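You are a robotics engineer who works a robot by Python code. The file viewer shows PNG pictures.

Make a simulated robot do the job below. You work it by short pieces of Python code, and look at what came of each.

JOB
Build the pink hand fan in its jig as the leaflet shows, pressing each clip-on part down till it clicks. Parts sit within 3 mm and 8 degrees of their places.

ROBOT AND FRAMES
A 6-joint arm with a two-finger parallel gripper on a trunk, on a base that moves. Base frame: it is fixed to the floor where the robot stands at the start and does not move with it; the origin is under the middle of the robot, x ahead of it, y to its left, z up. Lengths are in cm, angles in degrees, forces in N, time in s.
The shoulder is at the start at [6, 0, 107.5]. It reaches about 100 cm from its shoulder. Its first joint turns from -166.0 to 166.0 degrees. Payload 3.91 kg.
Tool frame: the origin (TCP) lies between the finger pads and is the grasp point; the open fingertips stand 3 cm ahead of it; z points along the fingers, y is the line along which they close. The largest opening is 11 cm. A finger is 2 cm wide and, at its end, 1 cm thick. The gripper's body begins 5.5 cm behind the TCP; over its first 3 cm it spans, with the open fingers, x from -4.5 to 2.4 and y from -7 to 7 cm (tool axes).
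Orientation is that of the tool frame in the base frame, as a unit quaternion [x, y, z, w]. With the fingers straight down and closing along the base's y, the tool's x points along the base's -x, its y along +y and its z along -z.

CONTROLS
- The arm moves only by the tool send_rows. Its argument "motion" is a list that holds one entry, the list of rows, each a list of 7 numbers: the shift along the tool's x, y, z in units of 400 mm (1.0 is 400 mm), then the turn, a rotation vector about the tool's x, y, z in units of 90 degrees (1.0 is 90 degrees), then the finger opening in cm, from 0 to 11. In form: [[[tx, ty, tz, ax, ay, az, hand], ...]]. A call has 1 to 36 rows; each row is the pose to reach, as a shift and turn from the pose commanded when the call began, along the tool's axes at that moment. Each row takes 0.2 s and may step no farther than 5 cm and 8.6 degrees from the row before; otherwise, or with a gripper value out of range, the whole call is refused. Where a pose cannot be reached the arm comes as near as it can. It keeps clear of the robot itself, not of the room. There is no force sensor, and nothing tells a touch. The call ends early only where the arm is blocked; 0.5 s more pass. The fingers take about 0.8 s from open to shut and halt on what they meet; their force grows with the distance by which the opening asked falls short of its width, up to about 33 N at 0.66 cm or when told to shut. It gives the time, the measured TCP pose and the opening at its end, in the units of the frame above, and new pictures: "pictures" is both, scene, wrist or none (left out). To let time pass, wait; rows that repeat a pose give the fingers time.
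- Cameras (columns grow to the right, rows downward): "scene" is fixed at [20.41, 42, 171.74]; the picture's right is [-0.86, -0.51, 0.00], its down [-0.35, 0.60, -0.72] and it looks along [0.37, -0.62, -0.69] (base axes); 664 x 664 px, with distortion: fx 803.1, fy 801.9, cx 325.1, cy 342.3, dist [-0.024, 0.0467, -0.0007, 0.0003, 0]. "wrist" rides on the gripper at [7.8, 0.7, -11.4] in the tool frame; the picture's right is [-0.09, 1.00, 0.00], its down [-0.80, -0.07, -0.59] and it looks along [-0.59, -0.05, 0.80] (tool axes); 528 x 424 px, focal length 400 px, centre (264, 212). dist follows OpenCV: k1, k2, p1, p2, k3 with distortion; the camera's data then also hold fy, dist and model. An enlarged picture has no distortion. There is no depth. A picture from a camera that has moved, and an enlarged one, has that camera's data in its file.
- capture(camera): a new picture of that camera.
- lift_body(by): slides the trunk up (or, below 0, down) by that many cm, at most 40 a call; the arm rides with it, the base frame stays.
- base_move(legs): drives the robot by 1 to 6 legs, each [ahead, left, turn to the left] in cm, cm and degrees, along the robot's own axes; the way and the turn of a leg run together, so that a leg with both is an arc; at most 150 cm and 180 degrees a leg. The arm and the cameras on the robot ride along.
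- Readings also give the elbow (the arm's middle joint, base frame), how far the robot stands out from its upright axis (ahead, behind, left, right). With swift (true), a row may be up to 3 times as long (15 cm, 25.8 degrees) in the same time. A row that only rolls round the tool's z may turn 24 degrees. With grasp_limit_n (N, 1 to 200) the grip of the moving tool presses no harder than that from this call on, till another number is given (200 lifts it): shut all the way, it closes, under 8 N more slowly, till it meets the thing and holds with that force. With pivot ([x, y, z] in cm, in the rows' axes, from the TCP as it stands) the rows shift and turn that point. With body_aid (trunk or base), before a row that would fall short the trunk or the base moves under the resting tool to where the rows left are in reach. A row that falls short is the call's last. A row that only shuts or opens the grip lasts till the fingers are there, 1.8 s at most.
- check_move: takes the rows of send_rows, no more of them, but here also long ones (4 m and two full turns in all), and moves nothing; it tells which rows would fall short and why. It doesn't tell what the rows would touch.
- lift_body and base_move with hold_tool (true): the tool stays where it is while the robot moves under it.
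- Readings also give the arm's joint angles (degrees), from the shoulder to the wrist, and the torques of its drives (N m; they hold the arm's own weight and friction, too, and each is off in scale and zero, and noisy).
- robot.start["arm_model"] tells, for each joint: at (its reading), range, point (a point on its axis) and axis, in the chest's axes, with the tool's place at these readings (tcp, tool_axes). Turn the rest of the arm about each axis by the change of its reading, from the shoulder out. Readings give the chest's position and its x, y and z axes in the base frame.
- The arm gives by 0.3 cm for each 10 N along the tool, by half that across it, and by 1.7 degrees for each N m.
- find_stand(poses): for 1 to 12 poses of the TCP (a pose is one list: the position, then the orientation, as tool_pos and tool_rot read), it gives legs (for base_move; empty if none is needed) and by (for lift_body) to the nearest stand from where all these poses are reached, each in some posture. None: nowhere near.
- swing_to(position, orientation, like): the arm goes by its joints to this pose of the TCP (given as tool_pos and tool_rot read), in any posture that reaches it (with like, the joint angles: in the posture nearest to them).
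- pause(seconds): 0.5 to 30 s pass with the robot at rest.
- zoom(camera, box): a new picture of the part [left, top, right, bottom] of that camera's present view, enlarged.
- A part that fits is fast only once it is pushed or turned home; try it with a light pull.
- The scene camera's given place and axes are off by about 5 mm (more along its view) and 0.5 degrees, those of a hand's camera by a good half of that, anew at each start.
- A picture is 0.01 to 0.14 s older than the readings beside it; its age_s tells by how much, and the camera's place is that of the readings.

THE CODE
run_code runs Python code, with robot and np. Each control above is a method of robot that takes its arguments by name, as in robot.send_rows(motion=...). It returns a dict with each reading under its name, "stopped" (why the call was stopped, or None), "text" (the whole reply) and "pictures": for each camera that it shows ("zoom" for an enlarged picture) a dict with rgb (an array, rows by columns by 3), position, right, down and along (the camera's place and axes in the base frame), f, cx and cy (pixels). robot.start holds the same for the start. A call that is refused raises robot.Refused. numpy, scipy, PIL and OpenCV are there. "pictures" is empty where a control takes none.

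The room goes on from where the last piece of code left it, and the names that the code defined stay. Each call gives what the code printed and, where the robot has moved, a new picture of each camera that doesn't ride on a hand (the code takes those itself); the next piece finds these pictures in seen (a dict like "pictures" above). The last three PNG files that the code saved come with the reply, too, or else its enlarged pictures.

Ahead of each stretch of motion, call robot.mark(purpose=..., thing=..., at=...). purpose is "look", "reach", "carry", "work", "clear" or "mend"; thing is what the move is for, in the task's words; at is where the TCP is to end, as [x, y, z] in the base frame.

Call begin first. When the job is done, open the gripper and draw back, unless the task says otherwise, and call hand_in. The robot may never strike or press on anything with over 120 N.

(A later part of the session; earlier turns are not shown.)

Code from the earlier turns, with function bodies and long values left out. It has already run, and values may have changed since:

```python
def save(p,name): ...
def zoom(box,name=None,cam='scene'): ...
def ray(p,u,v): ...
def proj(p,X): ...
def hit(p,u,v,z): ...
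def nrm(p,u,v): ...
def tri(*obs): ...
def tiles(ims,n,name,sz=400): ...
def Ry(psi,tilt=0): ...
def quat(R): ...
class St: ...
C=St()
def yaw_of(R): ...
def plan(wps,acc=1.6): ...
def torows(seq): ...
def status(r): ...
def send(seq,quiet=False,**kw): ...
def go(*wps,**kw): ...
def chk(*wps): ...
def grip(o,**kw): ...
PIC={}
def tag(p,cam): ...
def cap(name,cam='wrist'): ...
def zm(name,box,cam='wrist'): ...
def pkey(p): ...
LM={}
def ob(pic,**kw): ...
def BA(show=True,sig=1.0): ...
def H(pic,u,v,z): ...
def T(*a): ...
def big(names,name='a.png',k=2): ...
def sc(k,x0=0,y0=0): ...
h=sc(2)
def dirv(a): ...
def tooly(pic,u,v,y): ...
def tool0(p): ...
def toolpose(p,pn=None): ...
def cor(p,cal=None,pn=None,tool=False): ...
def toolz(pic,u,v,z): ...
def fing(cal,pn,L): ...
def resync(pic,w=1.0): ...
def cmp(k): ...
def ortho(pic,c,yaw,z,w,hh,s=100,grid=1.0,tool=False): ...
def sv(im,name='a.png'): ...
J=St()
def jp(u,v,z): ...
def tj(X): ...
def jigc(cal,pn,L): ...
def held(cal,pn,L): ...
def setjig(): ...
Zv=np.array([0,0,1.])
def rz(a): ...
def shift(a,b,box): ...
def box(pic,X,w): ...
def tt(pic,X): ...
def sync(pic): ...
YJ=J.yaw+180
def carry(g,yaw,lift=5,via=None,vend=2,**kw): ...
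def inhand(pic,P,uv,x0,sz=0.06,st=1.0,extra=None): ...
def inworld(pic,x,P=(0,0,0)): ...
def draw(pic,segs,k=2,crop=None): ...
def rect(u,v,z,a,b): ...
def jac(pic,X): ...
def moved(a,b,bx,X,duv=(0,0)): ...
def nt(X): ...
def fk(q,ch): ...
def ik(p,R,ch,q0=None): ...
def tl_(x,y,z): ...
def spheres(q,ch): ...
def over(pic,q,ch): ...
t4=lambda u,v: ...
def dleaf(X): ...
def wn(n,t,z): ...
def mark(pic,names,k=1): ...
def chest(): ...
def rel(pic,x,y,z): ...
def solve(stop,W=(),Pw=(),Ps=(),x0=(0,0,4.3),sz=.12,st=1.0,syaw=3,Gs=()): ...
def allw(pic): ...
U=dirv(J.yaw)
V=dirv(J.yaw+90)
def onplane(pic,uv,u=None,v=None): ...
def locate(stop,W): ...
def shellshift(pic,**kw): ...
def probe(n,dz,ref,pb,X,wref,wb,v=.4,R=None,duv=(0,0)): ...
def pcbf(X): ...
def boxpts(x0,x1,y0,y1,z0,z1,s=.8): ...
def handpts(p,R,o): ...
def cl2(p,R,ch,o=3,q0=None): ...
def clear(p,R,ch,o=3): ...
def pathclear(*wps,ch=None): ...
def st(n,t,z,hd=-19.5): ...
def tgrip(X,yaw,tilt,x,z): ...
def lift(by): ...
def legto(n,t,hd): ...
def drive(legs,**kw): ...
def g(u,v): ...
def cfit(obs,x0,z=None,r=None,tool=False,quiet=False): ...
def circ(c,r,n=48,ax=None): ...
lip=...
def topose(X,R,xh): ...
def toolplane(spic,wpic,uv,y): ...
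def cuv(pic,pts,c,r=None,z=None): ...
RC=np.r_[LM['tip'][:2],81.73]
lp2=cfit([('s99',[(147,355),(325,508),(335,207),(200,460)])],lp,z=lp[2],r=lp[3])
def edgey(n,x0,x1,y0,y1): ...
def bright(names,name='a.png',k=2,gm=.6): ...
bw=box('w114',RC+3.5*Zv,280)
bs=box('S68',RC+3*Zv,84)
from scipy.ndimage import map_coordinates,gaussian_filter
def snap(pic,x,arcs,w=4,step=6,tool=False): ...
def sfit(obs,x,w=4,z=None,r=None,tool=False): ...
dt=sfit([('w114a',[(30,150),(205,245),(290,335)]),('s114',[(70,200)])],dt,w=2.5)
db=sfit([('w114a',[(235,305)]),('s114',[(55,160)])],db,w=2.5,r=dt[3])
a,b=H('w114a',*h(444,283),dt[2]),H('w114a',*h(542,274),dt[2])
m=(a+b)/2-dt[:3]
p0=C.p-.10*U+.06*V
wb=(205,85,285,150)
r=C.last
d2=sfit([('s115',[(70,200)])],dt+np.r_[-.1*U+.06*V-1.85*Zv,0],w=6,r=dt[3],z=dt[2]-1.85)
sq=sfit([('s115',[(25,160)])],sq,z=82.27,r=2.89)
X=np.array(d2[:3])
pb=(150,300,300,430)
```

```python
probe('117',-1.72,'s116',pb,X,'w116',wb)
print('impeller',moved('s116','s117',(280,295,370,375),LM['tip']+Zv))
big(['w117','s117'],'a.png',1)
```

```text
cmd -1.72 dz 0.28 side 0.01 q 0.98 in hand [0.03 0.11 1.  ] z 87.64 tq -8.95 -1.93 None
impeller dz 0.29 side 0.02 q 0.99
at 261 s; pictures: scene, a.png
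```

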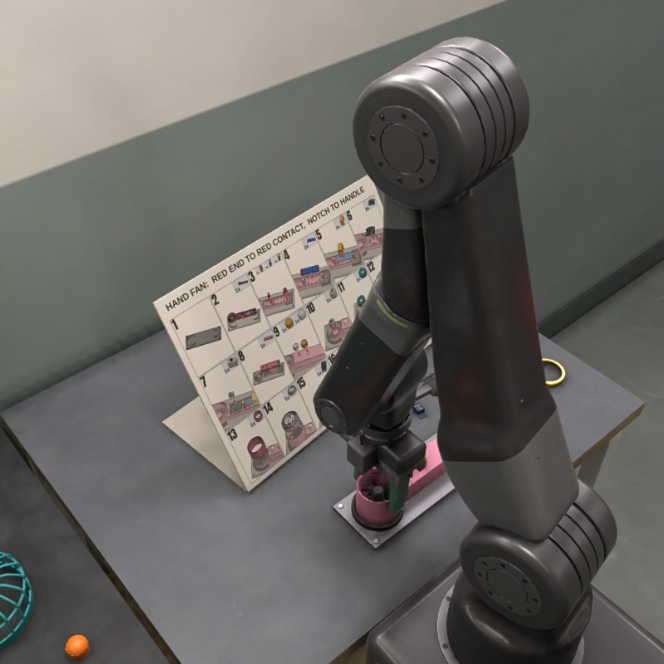

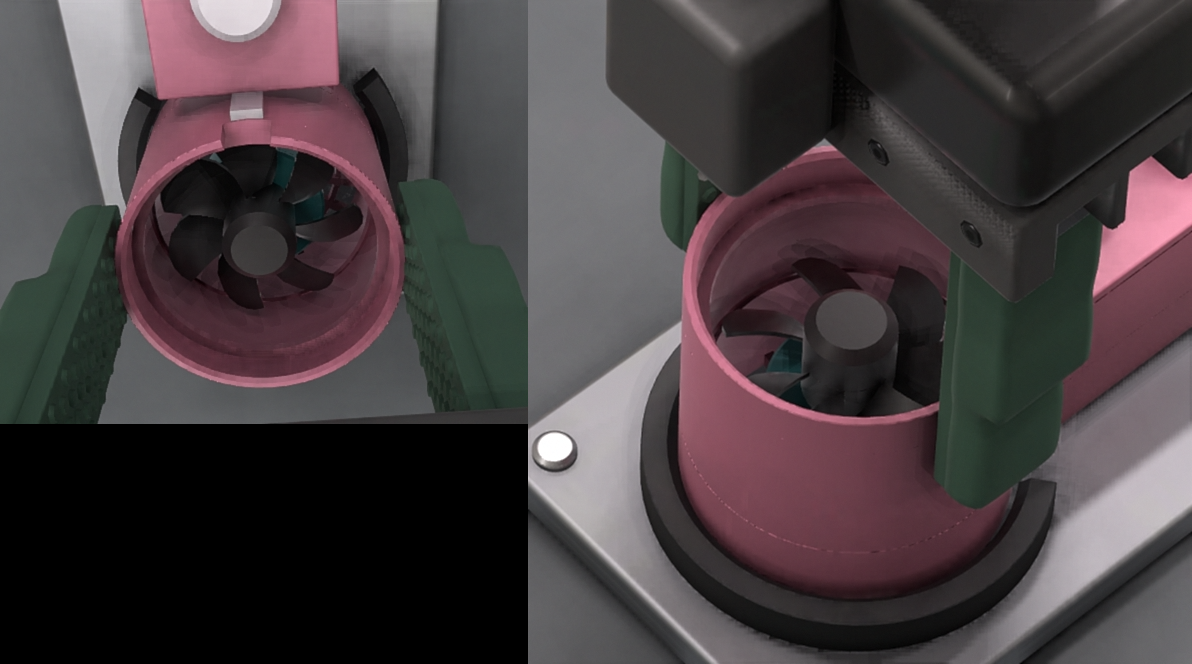

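```python
robot.mark(purpose='clear',thing='duct',at=[float(x) for x in p0+1.5*Zv])
go(dict(p=p0-2.05*Zv,v=.5),quiet=True);grip(6.8,quiet=True)
tp,tR=toolpose('w114')
for uv in [(2055,458),(2142,395),(2270,310),(1495,238)]:
    o,d=ray(cor('s114'),*g(*uv));o=(o-tp)@tR;d=d@tR;print(np.round(o+d*(-5.5-o[2])/d[2],1))
for z in (81.3,81.6,81.9):
    a,b=H('w18h',221,237,z),H('w18h',315,222,z);print(z,a,b,np.degrees(np.arctan2(*(b-a)[1::-1])),np.linalg.norm(a-b))
ho=cfit([('w18h',[(165,240),(367,207),(280,142),(255,304),(200,172),(345,262)]),('w95h',[(2,133),(60,192),(101,290),(70,365),(2,406)])],[82.8,-41.8,81.5,2.65]);print(nt(ho[:3]))
for y in (70,75,80): print(y,clear([ho[0],ho[1],84],Ry(y),st(18.2,2.5,112.4),6.8))
big(['w18h'],'a.png',3)
```

```text
[-2.3  5.5 -5.5]
[-1.4  5.5 -5.5]
[-0.1  5.5 -5.5]
[-4.2  1.2 -5.5]
81.3 [ 81.66 -41.76  81.3 ] [ 83.99 -42.54  81.3 ] -18.50868852418168 2.457091776877696
81.6 [ 81.7  -41.53  81.6 ] [ 84.02 -42.31  81.6 ] -18.582999603266423 2.4476110802167836
81.9 [ 81.74 -41.31  81.9 ] [ 84.04 -42.08  81.9 ] -18.50964992728751 2.42546902680699
circle [ 82.856 -41.514  82.003   2.524] [ 4.25 43.51 82.  ] res [0.05, 0.11, 0.12, -0.03, 0.04, -0.01, -0.07, -0.03, -0.02, -0.11, 0.03]
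[ 92.  -11.5  82. ]
70 err 0.0 j3 45 j5 59 j6 -96 arm 1.5 hand 9.9 wall 0.8
75 err 0.0 j3 45 j5 59 j6 -101 arm 1.5 hand 10.1 wall 0.7
80 err 0.0 j3 45 j5 59 j6 -106 arm 1.5 hand 10.0 wall 0.5
at 263 s; pictures: scene, a.png
```

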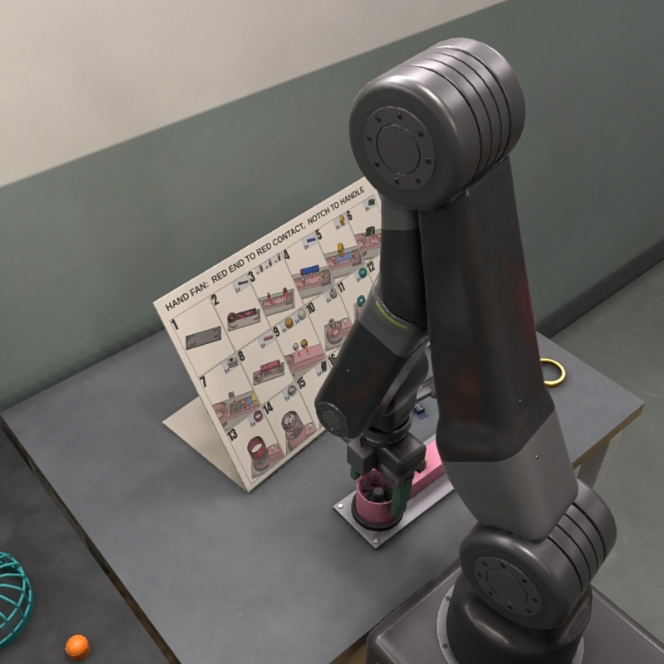

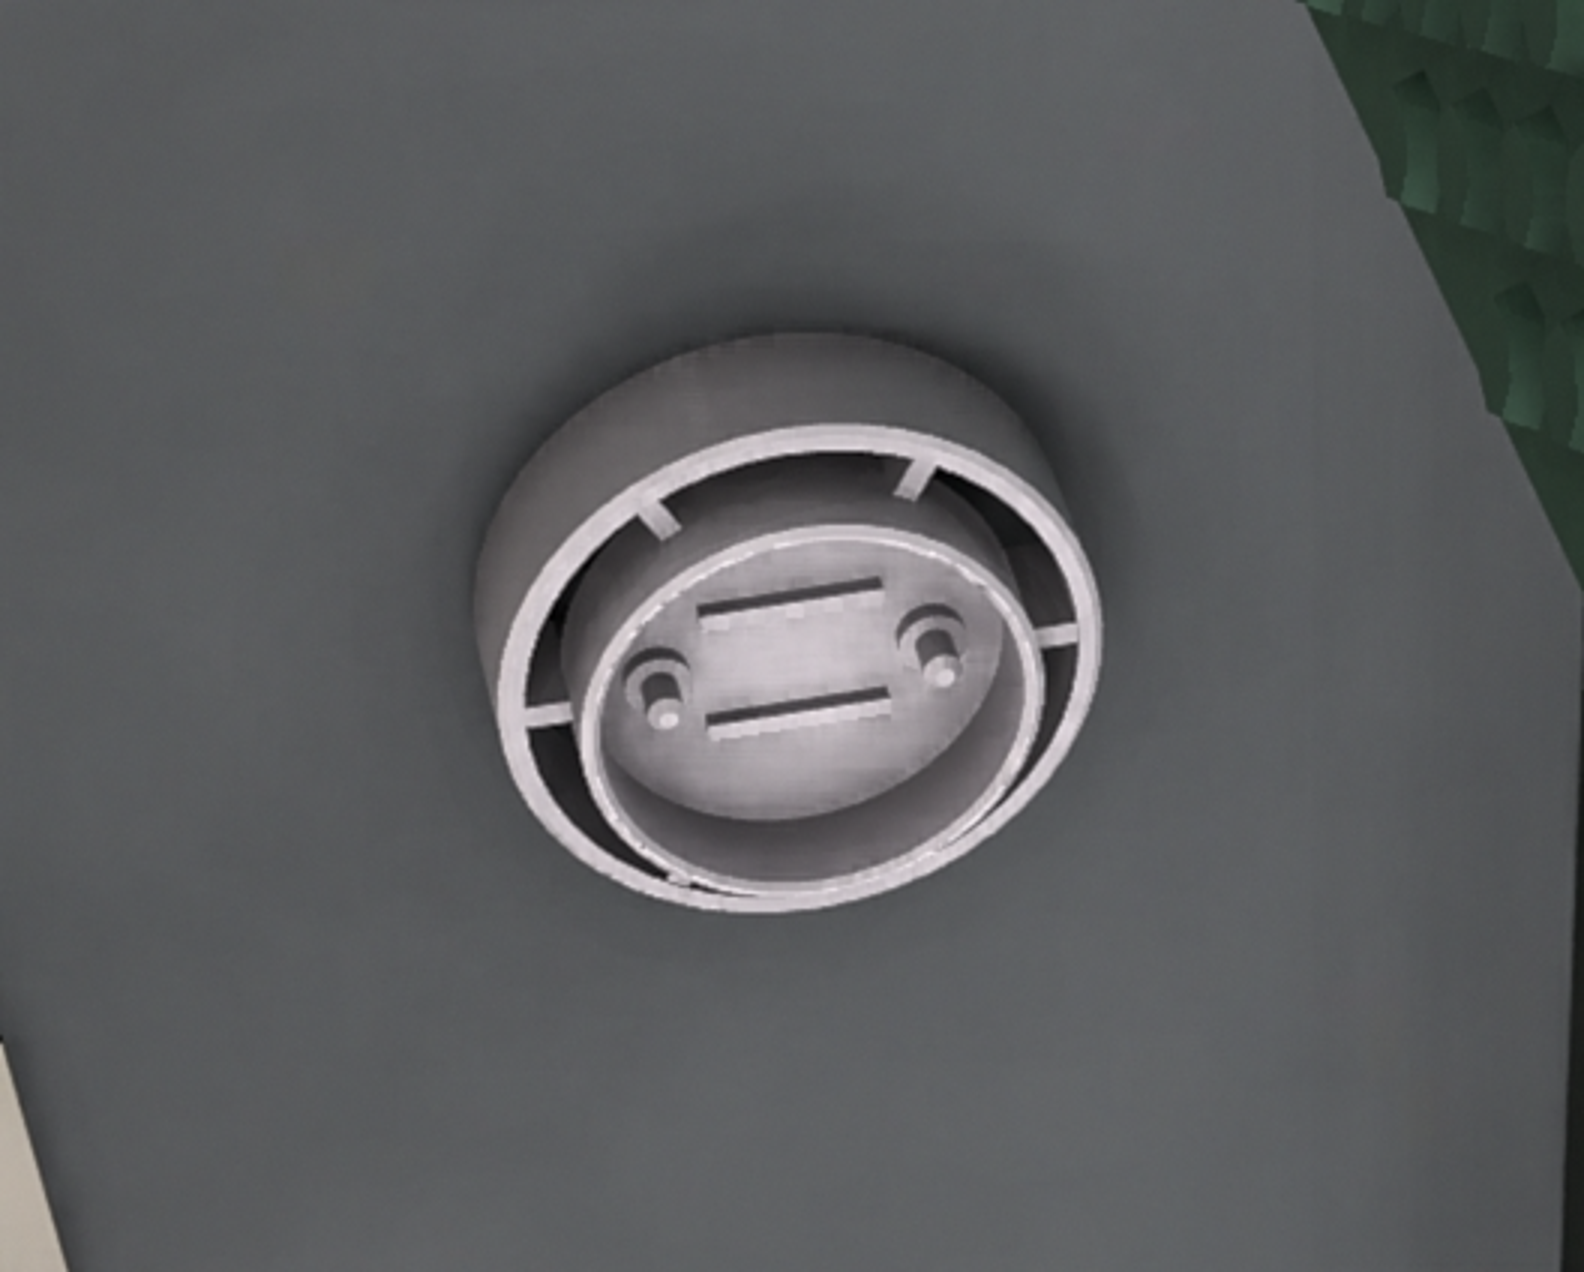

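```python
go(dict(p=C.p+2.6*Zv,v=2),quiet=True)
HC=np.array([82.82,-41.7,81.55]);gh=HC+2.5*Zv;yh=71.5
robot.mark(purpose='reach',thing='grey hub',at=[float(x) for x in gh])
p_before=C.p.copy();lift(9);C.p=p_before+9*Zv
cap('w118');zm('w118a',box('w118',RC+3.5*Zv,170));zm('s118',bs,'scene')
wps=[dict(p=wn(67,-6,113),r=8),dict(p=wn(91,-11.6,113.5),yaw=yh,r=7,o=6.8),dict(p=gh+3.5*Zv,v=3.5)]
pathclear(*wps)
big(['w118a','s118'],'a.png',2)
```

```text
t 265.4 pos [45.89, -16.2, 98.92] err [0.05 0.09 0.01] yaw 70.21 roterr [-0.06 -0.32 -0.17] open 6.78 stop None 
  j [-9.7, 23.1, 0.0, 130.8, -0.1, 25.9, -80.0] tq [0.58, -7.51, 0.7, -1.64, -0.31, 0.01, -0.03] trunk [18.07, -3.67, 112.43]
rows 20 ikerr 0.00 arm 4.0@19 hand 4.0@8 wall 0.8 qmin [ -9.  20.  43.  -0.  28. -97.] qmax [  6.  73. 129.  -0.  82. -81.]
at 265 s; pictures: scene
```

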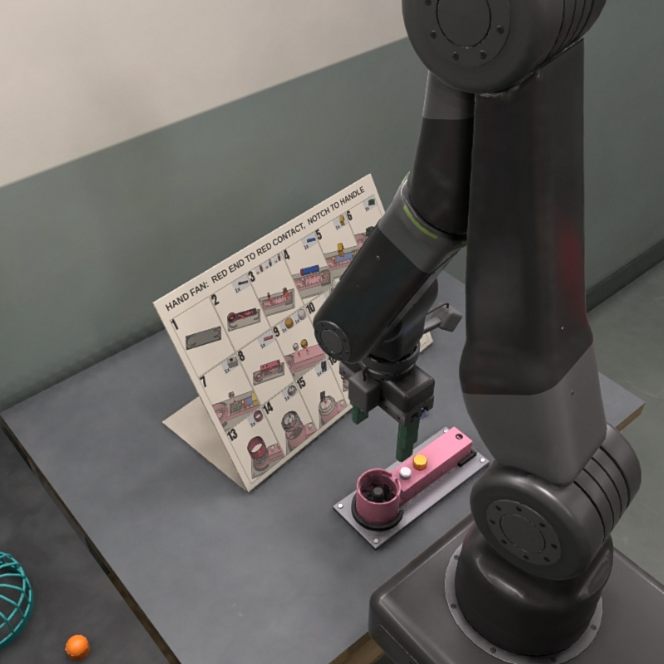

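View /workdir/runs/start0/a.png

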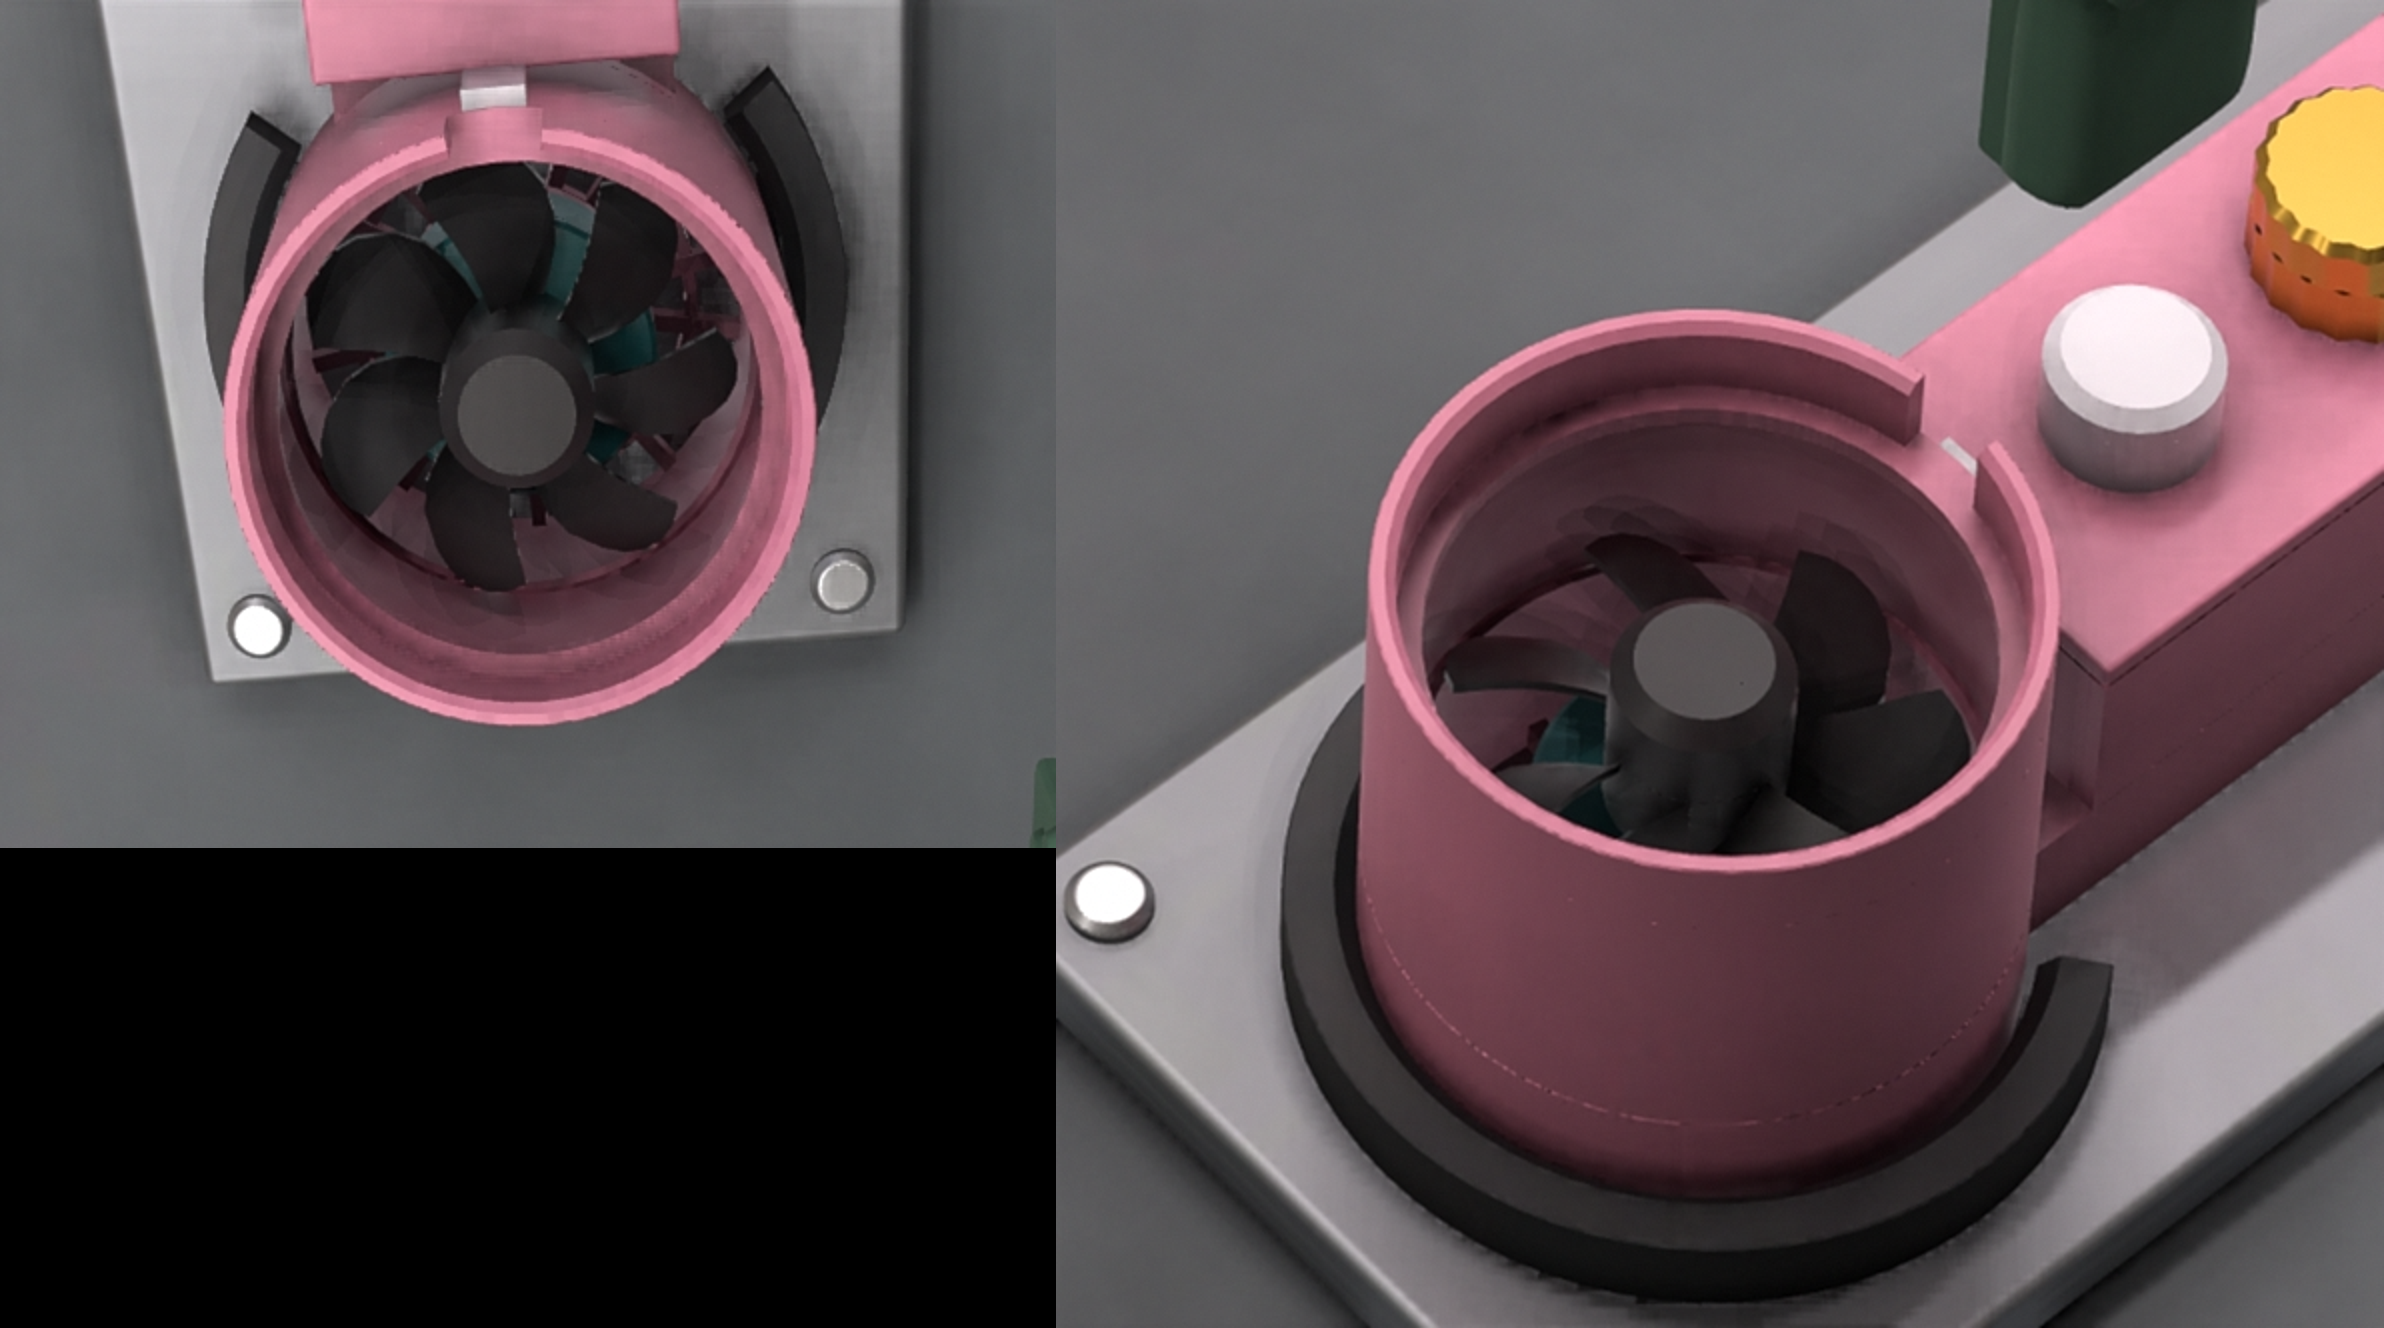

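```python
locate('w118',[('w118a','jB',h(258,629)),('w118a','jA',h(843,584)),('w118a','kF',h(252,110)),('w118a','kN',h(768,66))])
dT=sfit([('w118a',[(-50,230)]),('s118',[(0,280)])],np.r_[sq[:2],85.9,2.875],w=4)
for nm,a,b in [('nF',(445,133),(1924,375)),('nN',(542,128),(1995,441))]:
    LM[nm]=np.array(T('w118a',h(*a),'s118',g(*b))[0]);print(nm,tj(LM[nm]))
m=(LM['nF']+LM['nN'])/2-dT[:3];NA=np.degrees(np.arctan2(m[1],m[0]));print('notch',NA-J.yaw,np.linalg.norm(LM['nF']-LM['nN']))
print('floor',tj(T('w118a',h(446,115),'s118',g(1920,430))[0]),'inner r',cfit([('s118',[g(1396,600),g(2032,610),g(1712,336)])],dT,z=85.83,quiet=True)[3])
go(*wps)
cap('w119');zm('w119a',box('w119',HC-.3*Zv,200));zm('s119',[130,130,390,390],'scene')
big(['w119a'],'a.png',2);big(['w119','s119'],'b.png',1)
```

```text
pose corr [ 0.01  0.05 -0.01  0.03 -0.01  0.02] res [0.1, -0.2, -0.3, -0.2, 0.2, 0.7, 0.0, -0.2]
circle [ 45.826 -16.181  85.872   2.875] [-6.820e+00  3.000e-02  8.587e+01] n 94 mad 0.006
nF [-3.98  0.47 85.88]
nN [-4.   -0.41 85.88]
notch -0.05679014193734133 0.8802272433866158
floor [-3.97  0.48 85.1 ] inner r 2.6602684367357305
t 269.9 pos [82.85, -41.87, 87.62] err [ 0.03 -0.17  0.07] yaw 71.29 roterr [-0.32  0.05 -0.21] open 6.78 stop None 
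  j [6.4, 72.8, 0.0, 45.8, -0.2, 61.2, -97.2] tq [0.38, -21.32, 0.5, -5.48, -0.66, -0.07, 0.04] trunk [18.2, -3.67, 112.41]
at 270 s; pictures: scene, a.png, b.png
```

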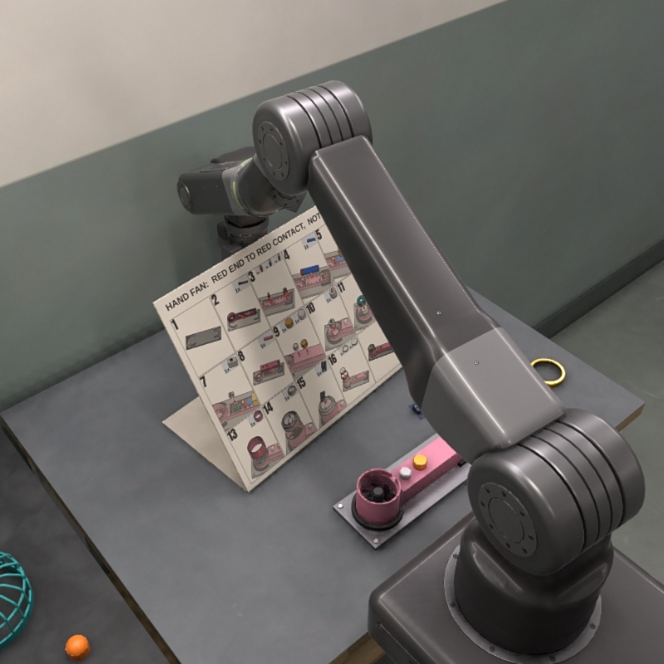

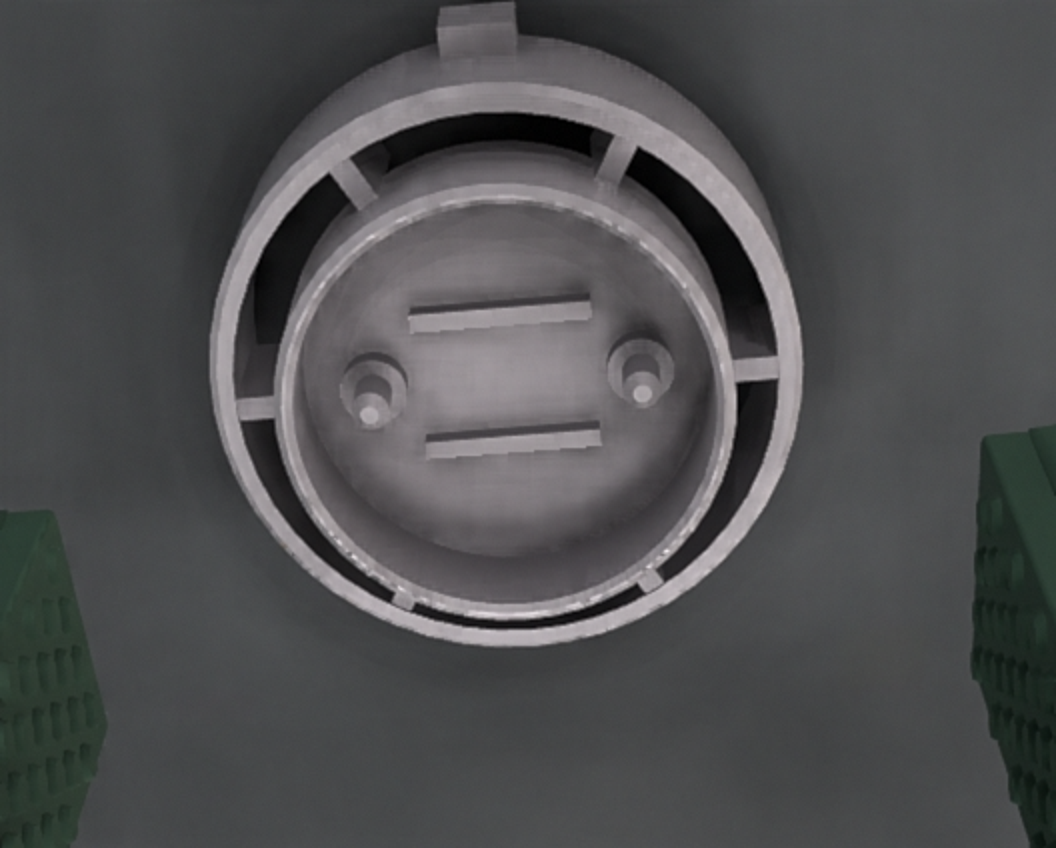

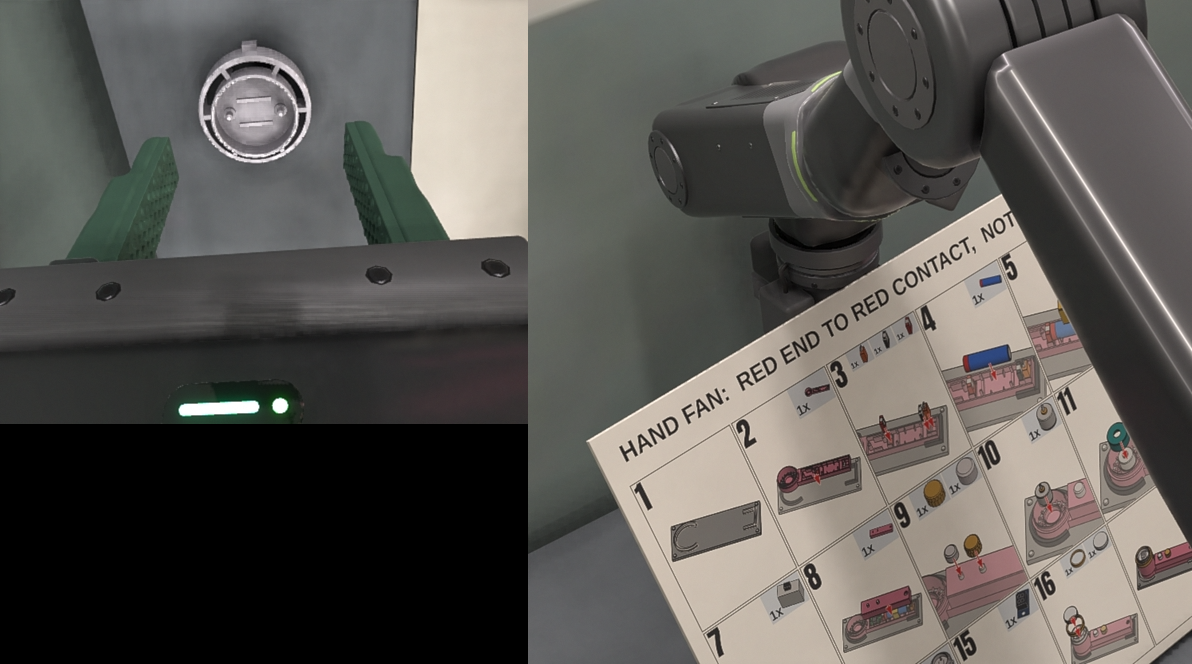

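```python
pts=[h(*p) for p in [(209,365),(803,365),(505,82),(510,647),(295,170),(720,172),(295,560),(725,555)]]
for r_ in (2.6,2.63,2.66):
    o=cfit([('w119a',pts)],[0,0,6,2.63],r=r_,tool=True,quiet=True)
    zs=np.arange(o[2]+.5,o[2]+2.5,.02);e=[abs(np.linalg.norm(hit(cor('w119a',tool=True),*h(545,38),z)[:2]-o[:2])-o[3]) for z in zs];zb=zs[np.argmin(e)]
    print(np.round(o,2),'h',round(zb-o[2],2),'bottom world',round(toolpose('w119')[0][2]-zb,2))
o=cfit([('w119a',pts)],[0,0,6,2.63],r=2.63,tool=True,quiet=True)
pin=[h(*p) for p in [(275,405),(737,402),(505,184),(508,620),(340,252),(672,250)]]
for dz in (.4,.6,.8): print('inner',dz,np.round(cfit([('w119a',pin)],[0,0,5.5,2],z=o[2]-dz,tool=True,quiet=True)-o,2))
for dz in (.4,.6,.8): a,b=toolz('w119a',*h(441,58),o[2]+dz)-o[:3],toolz('w119a',*h(517,52),o[2]+dz)-o[:3];print('key root',dz,np.round(a,2),np.round(b,2),np.round(toolz('w119a',*h(438,24),o[2]+dz)-o[:3],2))
for dz in (-.4,-.2,0,.2): a,b=toolz('w119a',*h(369,415),o[2]+dz)-o[:3],toolz('w119a',*h(642,393),o[2]+dz)-o[:3];print('posts',dz,np.round(a,2),np.round(b,2))
print(T('w119a',h(369,415),'w18h',(314,224)),T('w119a',h(642,393),'w18h',(222,239)))
```

```text
[ 0.25 -0.16  6.22  2.6 ] h 1.46 bottom world 79.97
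[ 0.16 -0.17  6.42  2.63] h 1.46 bottom world 79.77
[ 0.08 -0.19  6.63  2.66] h 1.48 bottom world 79.54
inner 0.4 [-0.09  0.   -0.4  -0.6 ]
inner 0.6 [-0.    0.02 -0.6  -0.63]
inner 0.8 [ 0.08  0.03 -0.8  -0.65]
key root 0.4 [ 2.75 -0.28  0.4 ] [2.75 0.35 0.4 ] [ 3.02 -0.27  0.4 ]
key root 0.6 [ 2.7 -0.3  0.6] [2.7  0.34 0.6 ] [ 2.97 -0.29  0.6 ]
key root 0.8 [ 2.65 -0.31  0.8 ] [2.65 0.34 0.8 ] [ 2.93 -0.3   0.8 ]
posts -0.4 [ 0.03 -1.2  -0.4 ] [ 0.02  1.2  -0.4 ]
posts -0.2 [-0.06 -1.23 -0.2 ] [-0.06  1.2  -0.2 ]
posts 0 [-0.15 -1.26 -0.  ] [-0.15  1.2  -0.  ]
posts 0.2 [-0.23 -1.28  0.2 ] [-0.23  1.2   0.2 ]
(array([ 84.  , -42.46,  81.49]), [0.04, 0.04]) (array([ 81.72, -41.69,  81.5 ]), [0.03, 0.03])
at 270 s; pictures: none, as the robot has not moved
```

```python
tp,tR=toolpose('w119');d=tR@(np.array([.22,-.165,6.3])-np.array([0,0,3.15]))
go(dict(p=C.p+d+1.5*Zv,r=1,v=1.8,o=5.2),dict(p=C.p+d,v=.9),quiet=True)
grip(3.2)
cap('w120');zm('w120a',box('w120',HC-.3*Zv,250));zm('s120',[130,130,390,390],'scene')
big(['w120a'],'a.png',2);print(shift('s119','s120',(40,420,250,600)))
```

```text
t 272.2 pos [82.94, -42.04, 84.64] err [ 0.04 -0.06  0.24] yaw 71.29 roterr [-0.23  0.12 -0.21] open 3.87 stop None 
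  j [6.6, 75.9, 0.0, 44.2, -0.1, 59.8, -97.3] tq [1.81, -20.76, 0.32, -3.68, -0.7, 0.14, -0.07] trunk [18.2, -3.65, 112.41]
[-0.  0.  1.]
at 272 s; pictures: scene, a.png
```

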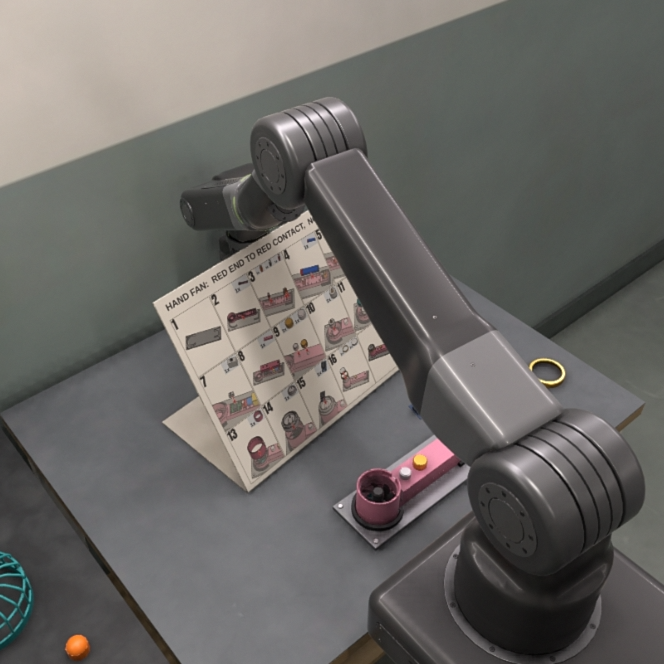

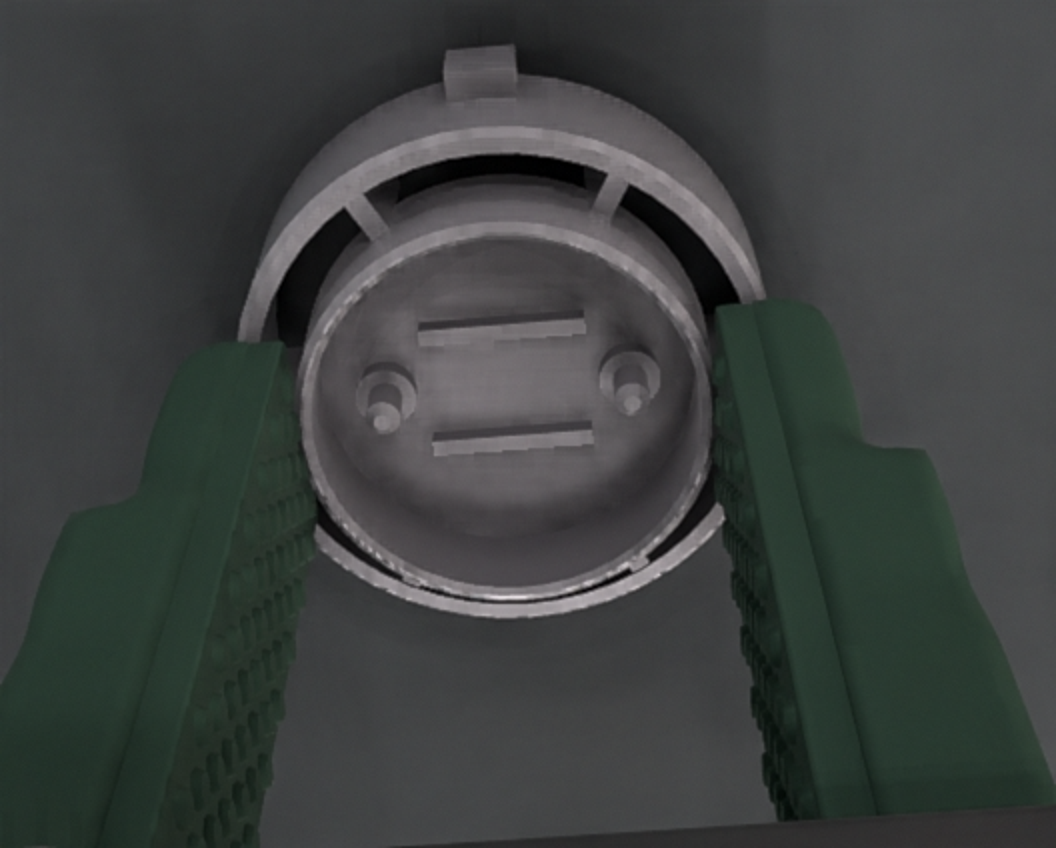

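```python
o=cfit([('w120a',[h(*p) for p in [(238,340),(765,298),(500,126),(508,618),(320,200),(690,192),(318,546),(724,520)]])],[0,0,3.1,2.61],r=2.61,tool=True)
a,b=toolz('w120a',*h(382,424),o[2]-.35),toolz('w120a',*h(632,404),o[2]-.35);ka=np.degrees(np.arctan2(-(b-a)[0],(b-a)[1]));print('key in tool',ka,(a+b)/2)
HH=1.46;yj=YJ+ka
pk=topose([*dT[:2],85.87+.45+HH],Ry(yj),[o[0],o[1],3.1]);print(tj(pk),yj)
robot.mark(purpose='carry',thing='grey hub',at=[float(x) for x in pk-1.2*Zv])
wps=[dict(p=C.p+4*Zv,r=2,v=3),dict(p=wn(91.3,-11.6,114.5),r=7),dict(p=wn(67,-6,114.5),r=8),dict(p=pk+9*Zv,yaw=yj)]
pathclear(*wps);go(*wps);p_before=C.p.copy();lift(-9);C.p=p_before-9*Zv
cap('w121');bw=box('w121',RC+5*Zv,280);bs=box('S68',RC+4.5*Zv,76);zm('w121a',bw);zm('s121',bs,'scene')
big(['w121a','s121'],'a.png',2)
```

```text
circle [0.048 0.008 3.281 2.61 ]  res [0.01, -0.0, 0.02, 0.01, -0.04, 0.01, 0.0, -0.01]
key in tool -0.21584745758149637 [ 3.850e-02 -2.500e-03  2.931e+00]
[-6.870e+00  4.000e-02  9.088e+01] 69.56085014279395
rows 20 ikerr 0.00 arm 2.5@0 hand 4.5@4 wall 0.6 qmin [-10.  19.  42.  -0.  29. -98.] qmax [  7.  75. 131.  -0.  83. -79.]
t 276.6 pos [45.9, -15.98, 99.87] err [ 0.05  0.16 -0.01] yaw 69.48 roterr [ 0.1  -0.35 -0.08] open 3.87 stop None 
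  j [-10.2, 20.9, 0.0, 130.5, 0.3, 28.4, -79.1] tq [-0.01, -6.9, 0.57, -1.87, -0.36, 0.1, -0.05] trunk [18.16, -3.66, 112.44]
t 278.2 pos [45.81, -15.98, 90.85] err [-0.04  0.16 -0.03] yaw 69.54 roterr [ 0.1  -0.35 -0.02] open 3.87 stop None 
  j [-10.1, 20.7, 0.0, 130.4, 0.3, 28.6, -79.2] tq [1.07, -7.13, 0.64, -1.64, -0.33, 0.02, -0.02] trunk [18.04, -3.73, 103.44]
at 278 s; pictures: scene
```

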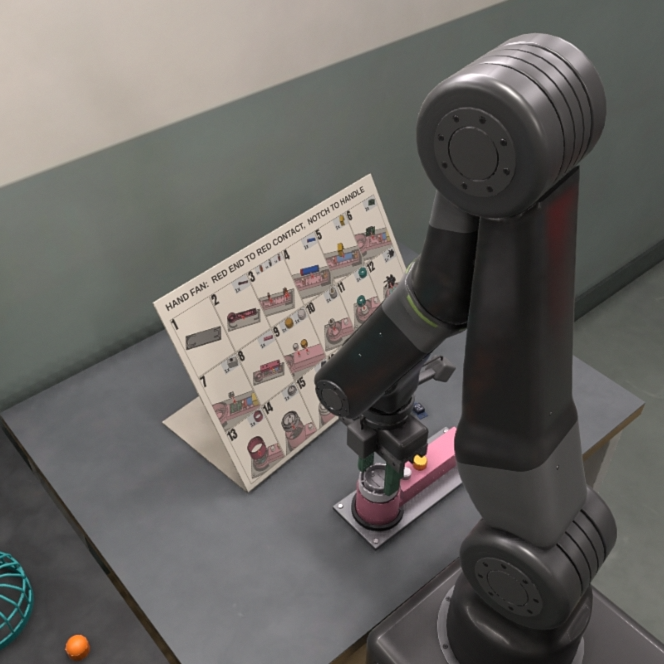

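View /workdir/runs/start0/a.png

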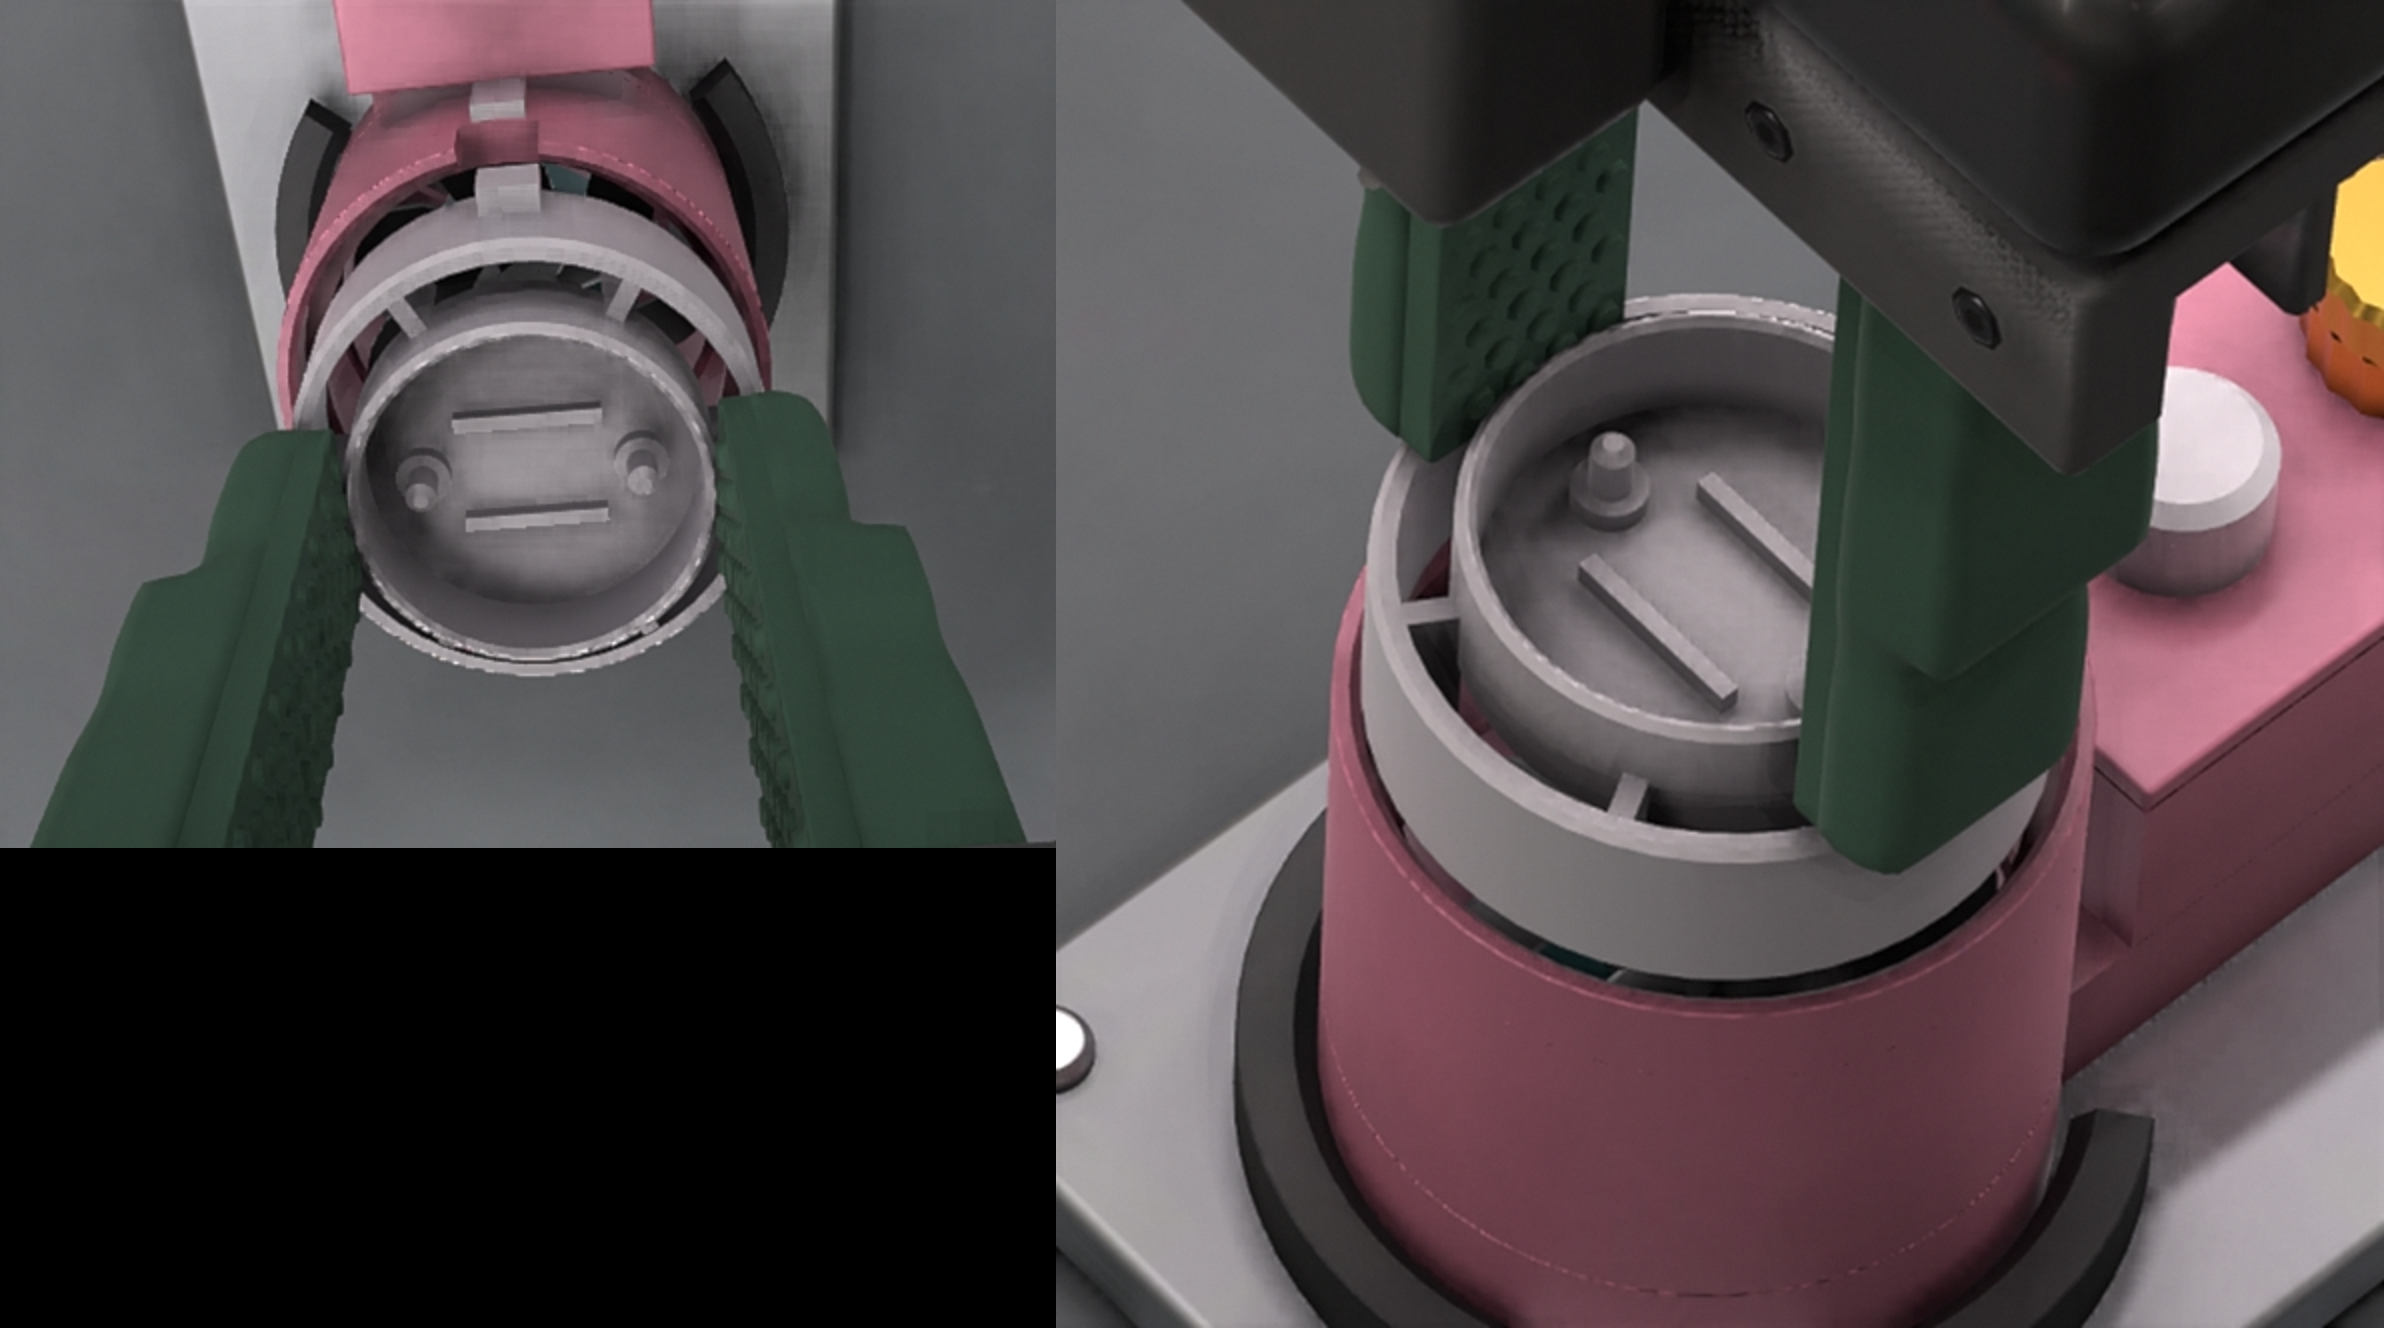

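```python
locate('w121',[('w121a','kF',h(310,99)),('w121a','kN',h(726,58)),('w121a','nF',h(456,147)),('w121a','nN',h(539,141))])
ht=cfit([('w121a',[h(*p) for p in [(522,237),(535,676),(295,420),(762,390),(360,607),(724,588),(380,290),(670,280)]]),('s121',[g(*p) for p in [(1366,560),(1735,862),(1480,780),(1715,293)]])],[*dT[:2],87.8,2.6])
ht=sfit([('w121a',[(40,140),(200,340)]),('s121',[(85,200)])],ht,w=2)
hb=cfit([('w121a',[h(*p) for p in [(580,196),(440,204),(660,232),(380,243)]]),('s121',[g(*p) for p in [(1730,980),(1530,935),(1400,805),(1920,935),(2020,835)]])],[*dT[:2],86.3,2.6],r=ht[3])
d3=sfit([('s121',[(20,170)])],dT,w=3,z=dT[2],r=dT[3])
pF=np.array(T('w121a',h(420,498),'s121',g(1613,440))[0]);pN=H('w121a',*h(642,481),pF[2]);print('posts',tj(pF),tj(pN),np.degrees(np.arctan2(*(pF-pN)[1::-1]))-90-J.yaw)
print('key',tj(H('w121a',*h(477,180),ht[2]-.76)),tj(H('w121a',*h(541,176),ht[2]-.76)),'notch',tj(LM['nF']),tj(LM['nN']),tt('w121',ht[:3]))
```

```text
pose corr [ 0.04  0.02  0.01 -0.01  0.02  0.02] res [0.5, -0.1, -0.0, -0.4, -0.3, 0.3, -0.2, 0.3]
circle [ 45.794 -15.992  87.646   2.592] [-6.990e+00 -6.000e-02  8.765e+01] res [0.02, 0.01, -0.02, 0.01, -0.02, -0.03, -0.04, -0.0, 0.02, -0.0, 0.01, 0.06]
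circle [ 45.794 -16.007  87.64    2.6  ] [-6.970e+00 -6.000e-02  8.764e+01] n 57 mad 0.005
circle [ 45.788 -16.     86.167   2.6  ] [-6.980e+00 -6.000e-02  8.617e+01] res [-0.02, 0.03, -0.05, 0.0, -0.01, 0.01, -0.03, 0.03, 0.01]
circle [ 45.839 -16.205  85.872   2.874] [-6.800e+00  5.000e-02  8.587e+01] n 25 mad 0.001
posts [-6.93  1.14 88.02] [-6.93 -1.24 88.02] -0.09997952392237153
key [-4.03  0.2  86.88] [-4.05 -0.44 86.88] notch [-3.98  0.47 85.88] [-4.   -0.41 85.88] [ 1.140e-01 -2.000e-03  3.185e+00]
at 278 s; pictures: none, as the robot has not moved
```

```python
p0=C.p+.16*U+.10*V;X=np.array(ht[:3]);wb=(200,180,335,280)
robot.mark(purpose='work',thing='grey hub',at=[float(x) for x in p0-1.1*Zv])
go(dict(p=p0-.1*Zv,yaw=yj+.5,v=.4,r=.05),dict(p=p0-.82*Zv,v=.35),quiet=True)
zm('s122',bs,'scene');zm('w122',bw);r=C.last
print(moved('s121','s122',(240,200,380,360),X,(.16,.1)),shift('w121a','w122',wb),r['tool_pos'],r['joint torques'],shift('s121','s122',(140,540,400,660)))
big(['w122','s122'],'a.png',1)
```

```text
dz -0.76 side 0.03 q 0.99 [ 0.01 -0.01  1.  ] [45.95, -16.13, 90.06] [0.25, -6.77, 1.0, -1.95, -0.49, -0.03, 0.02] [-0.01  0.02  1.  ]
at 279 s; pictures: scene, a.png
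```

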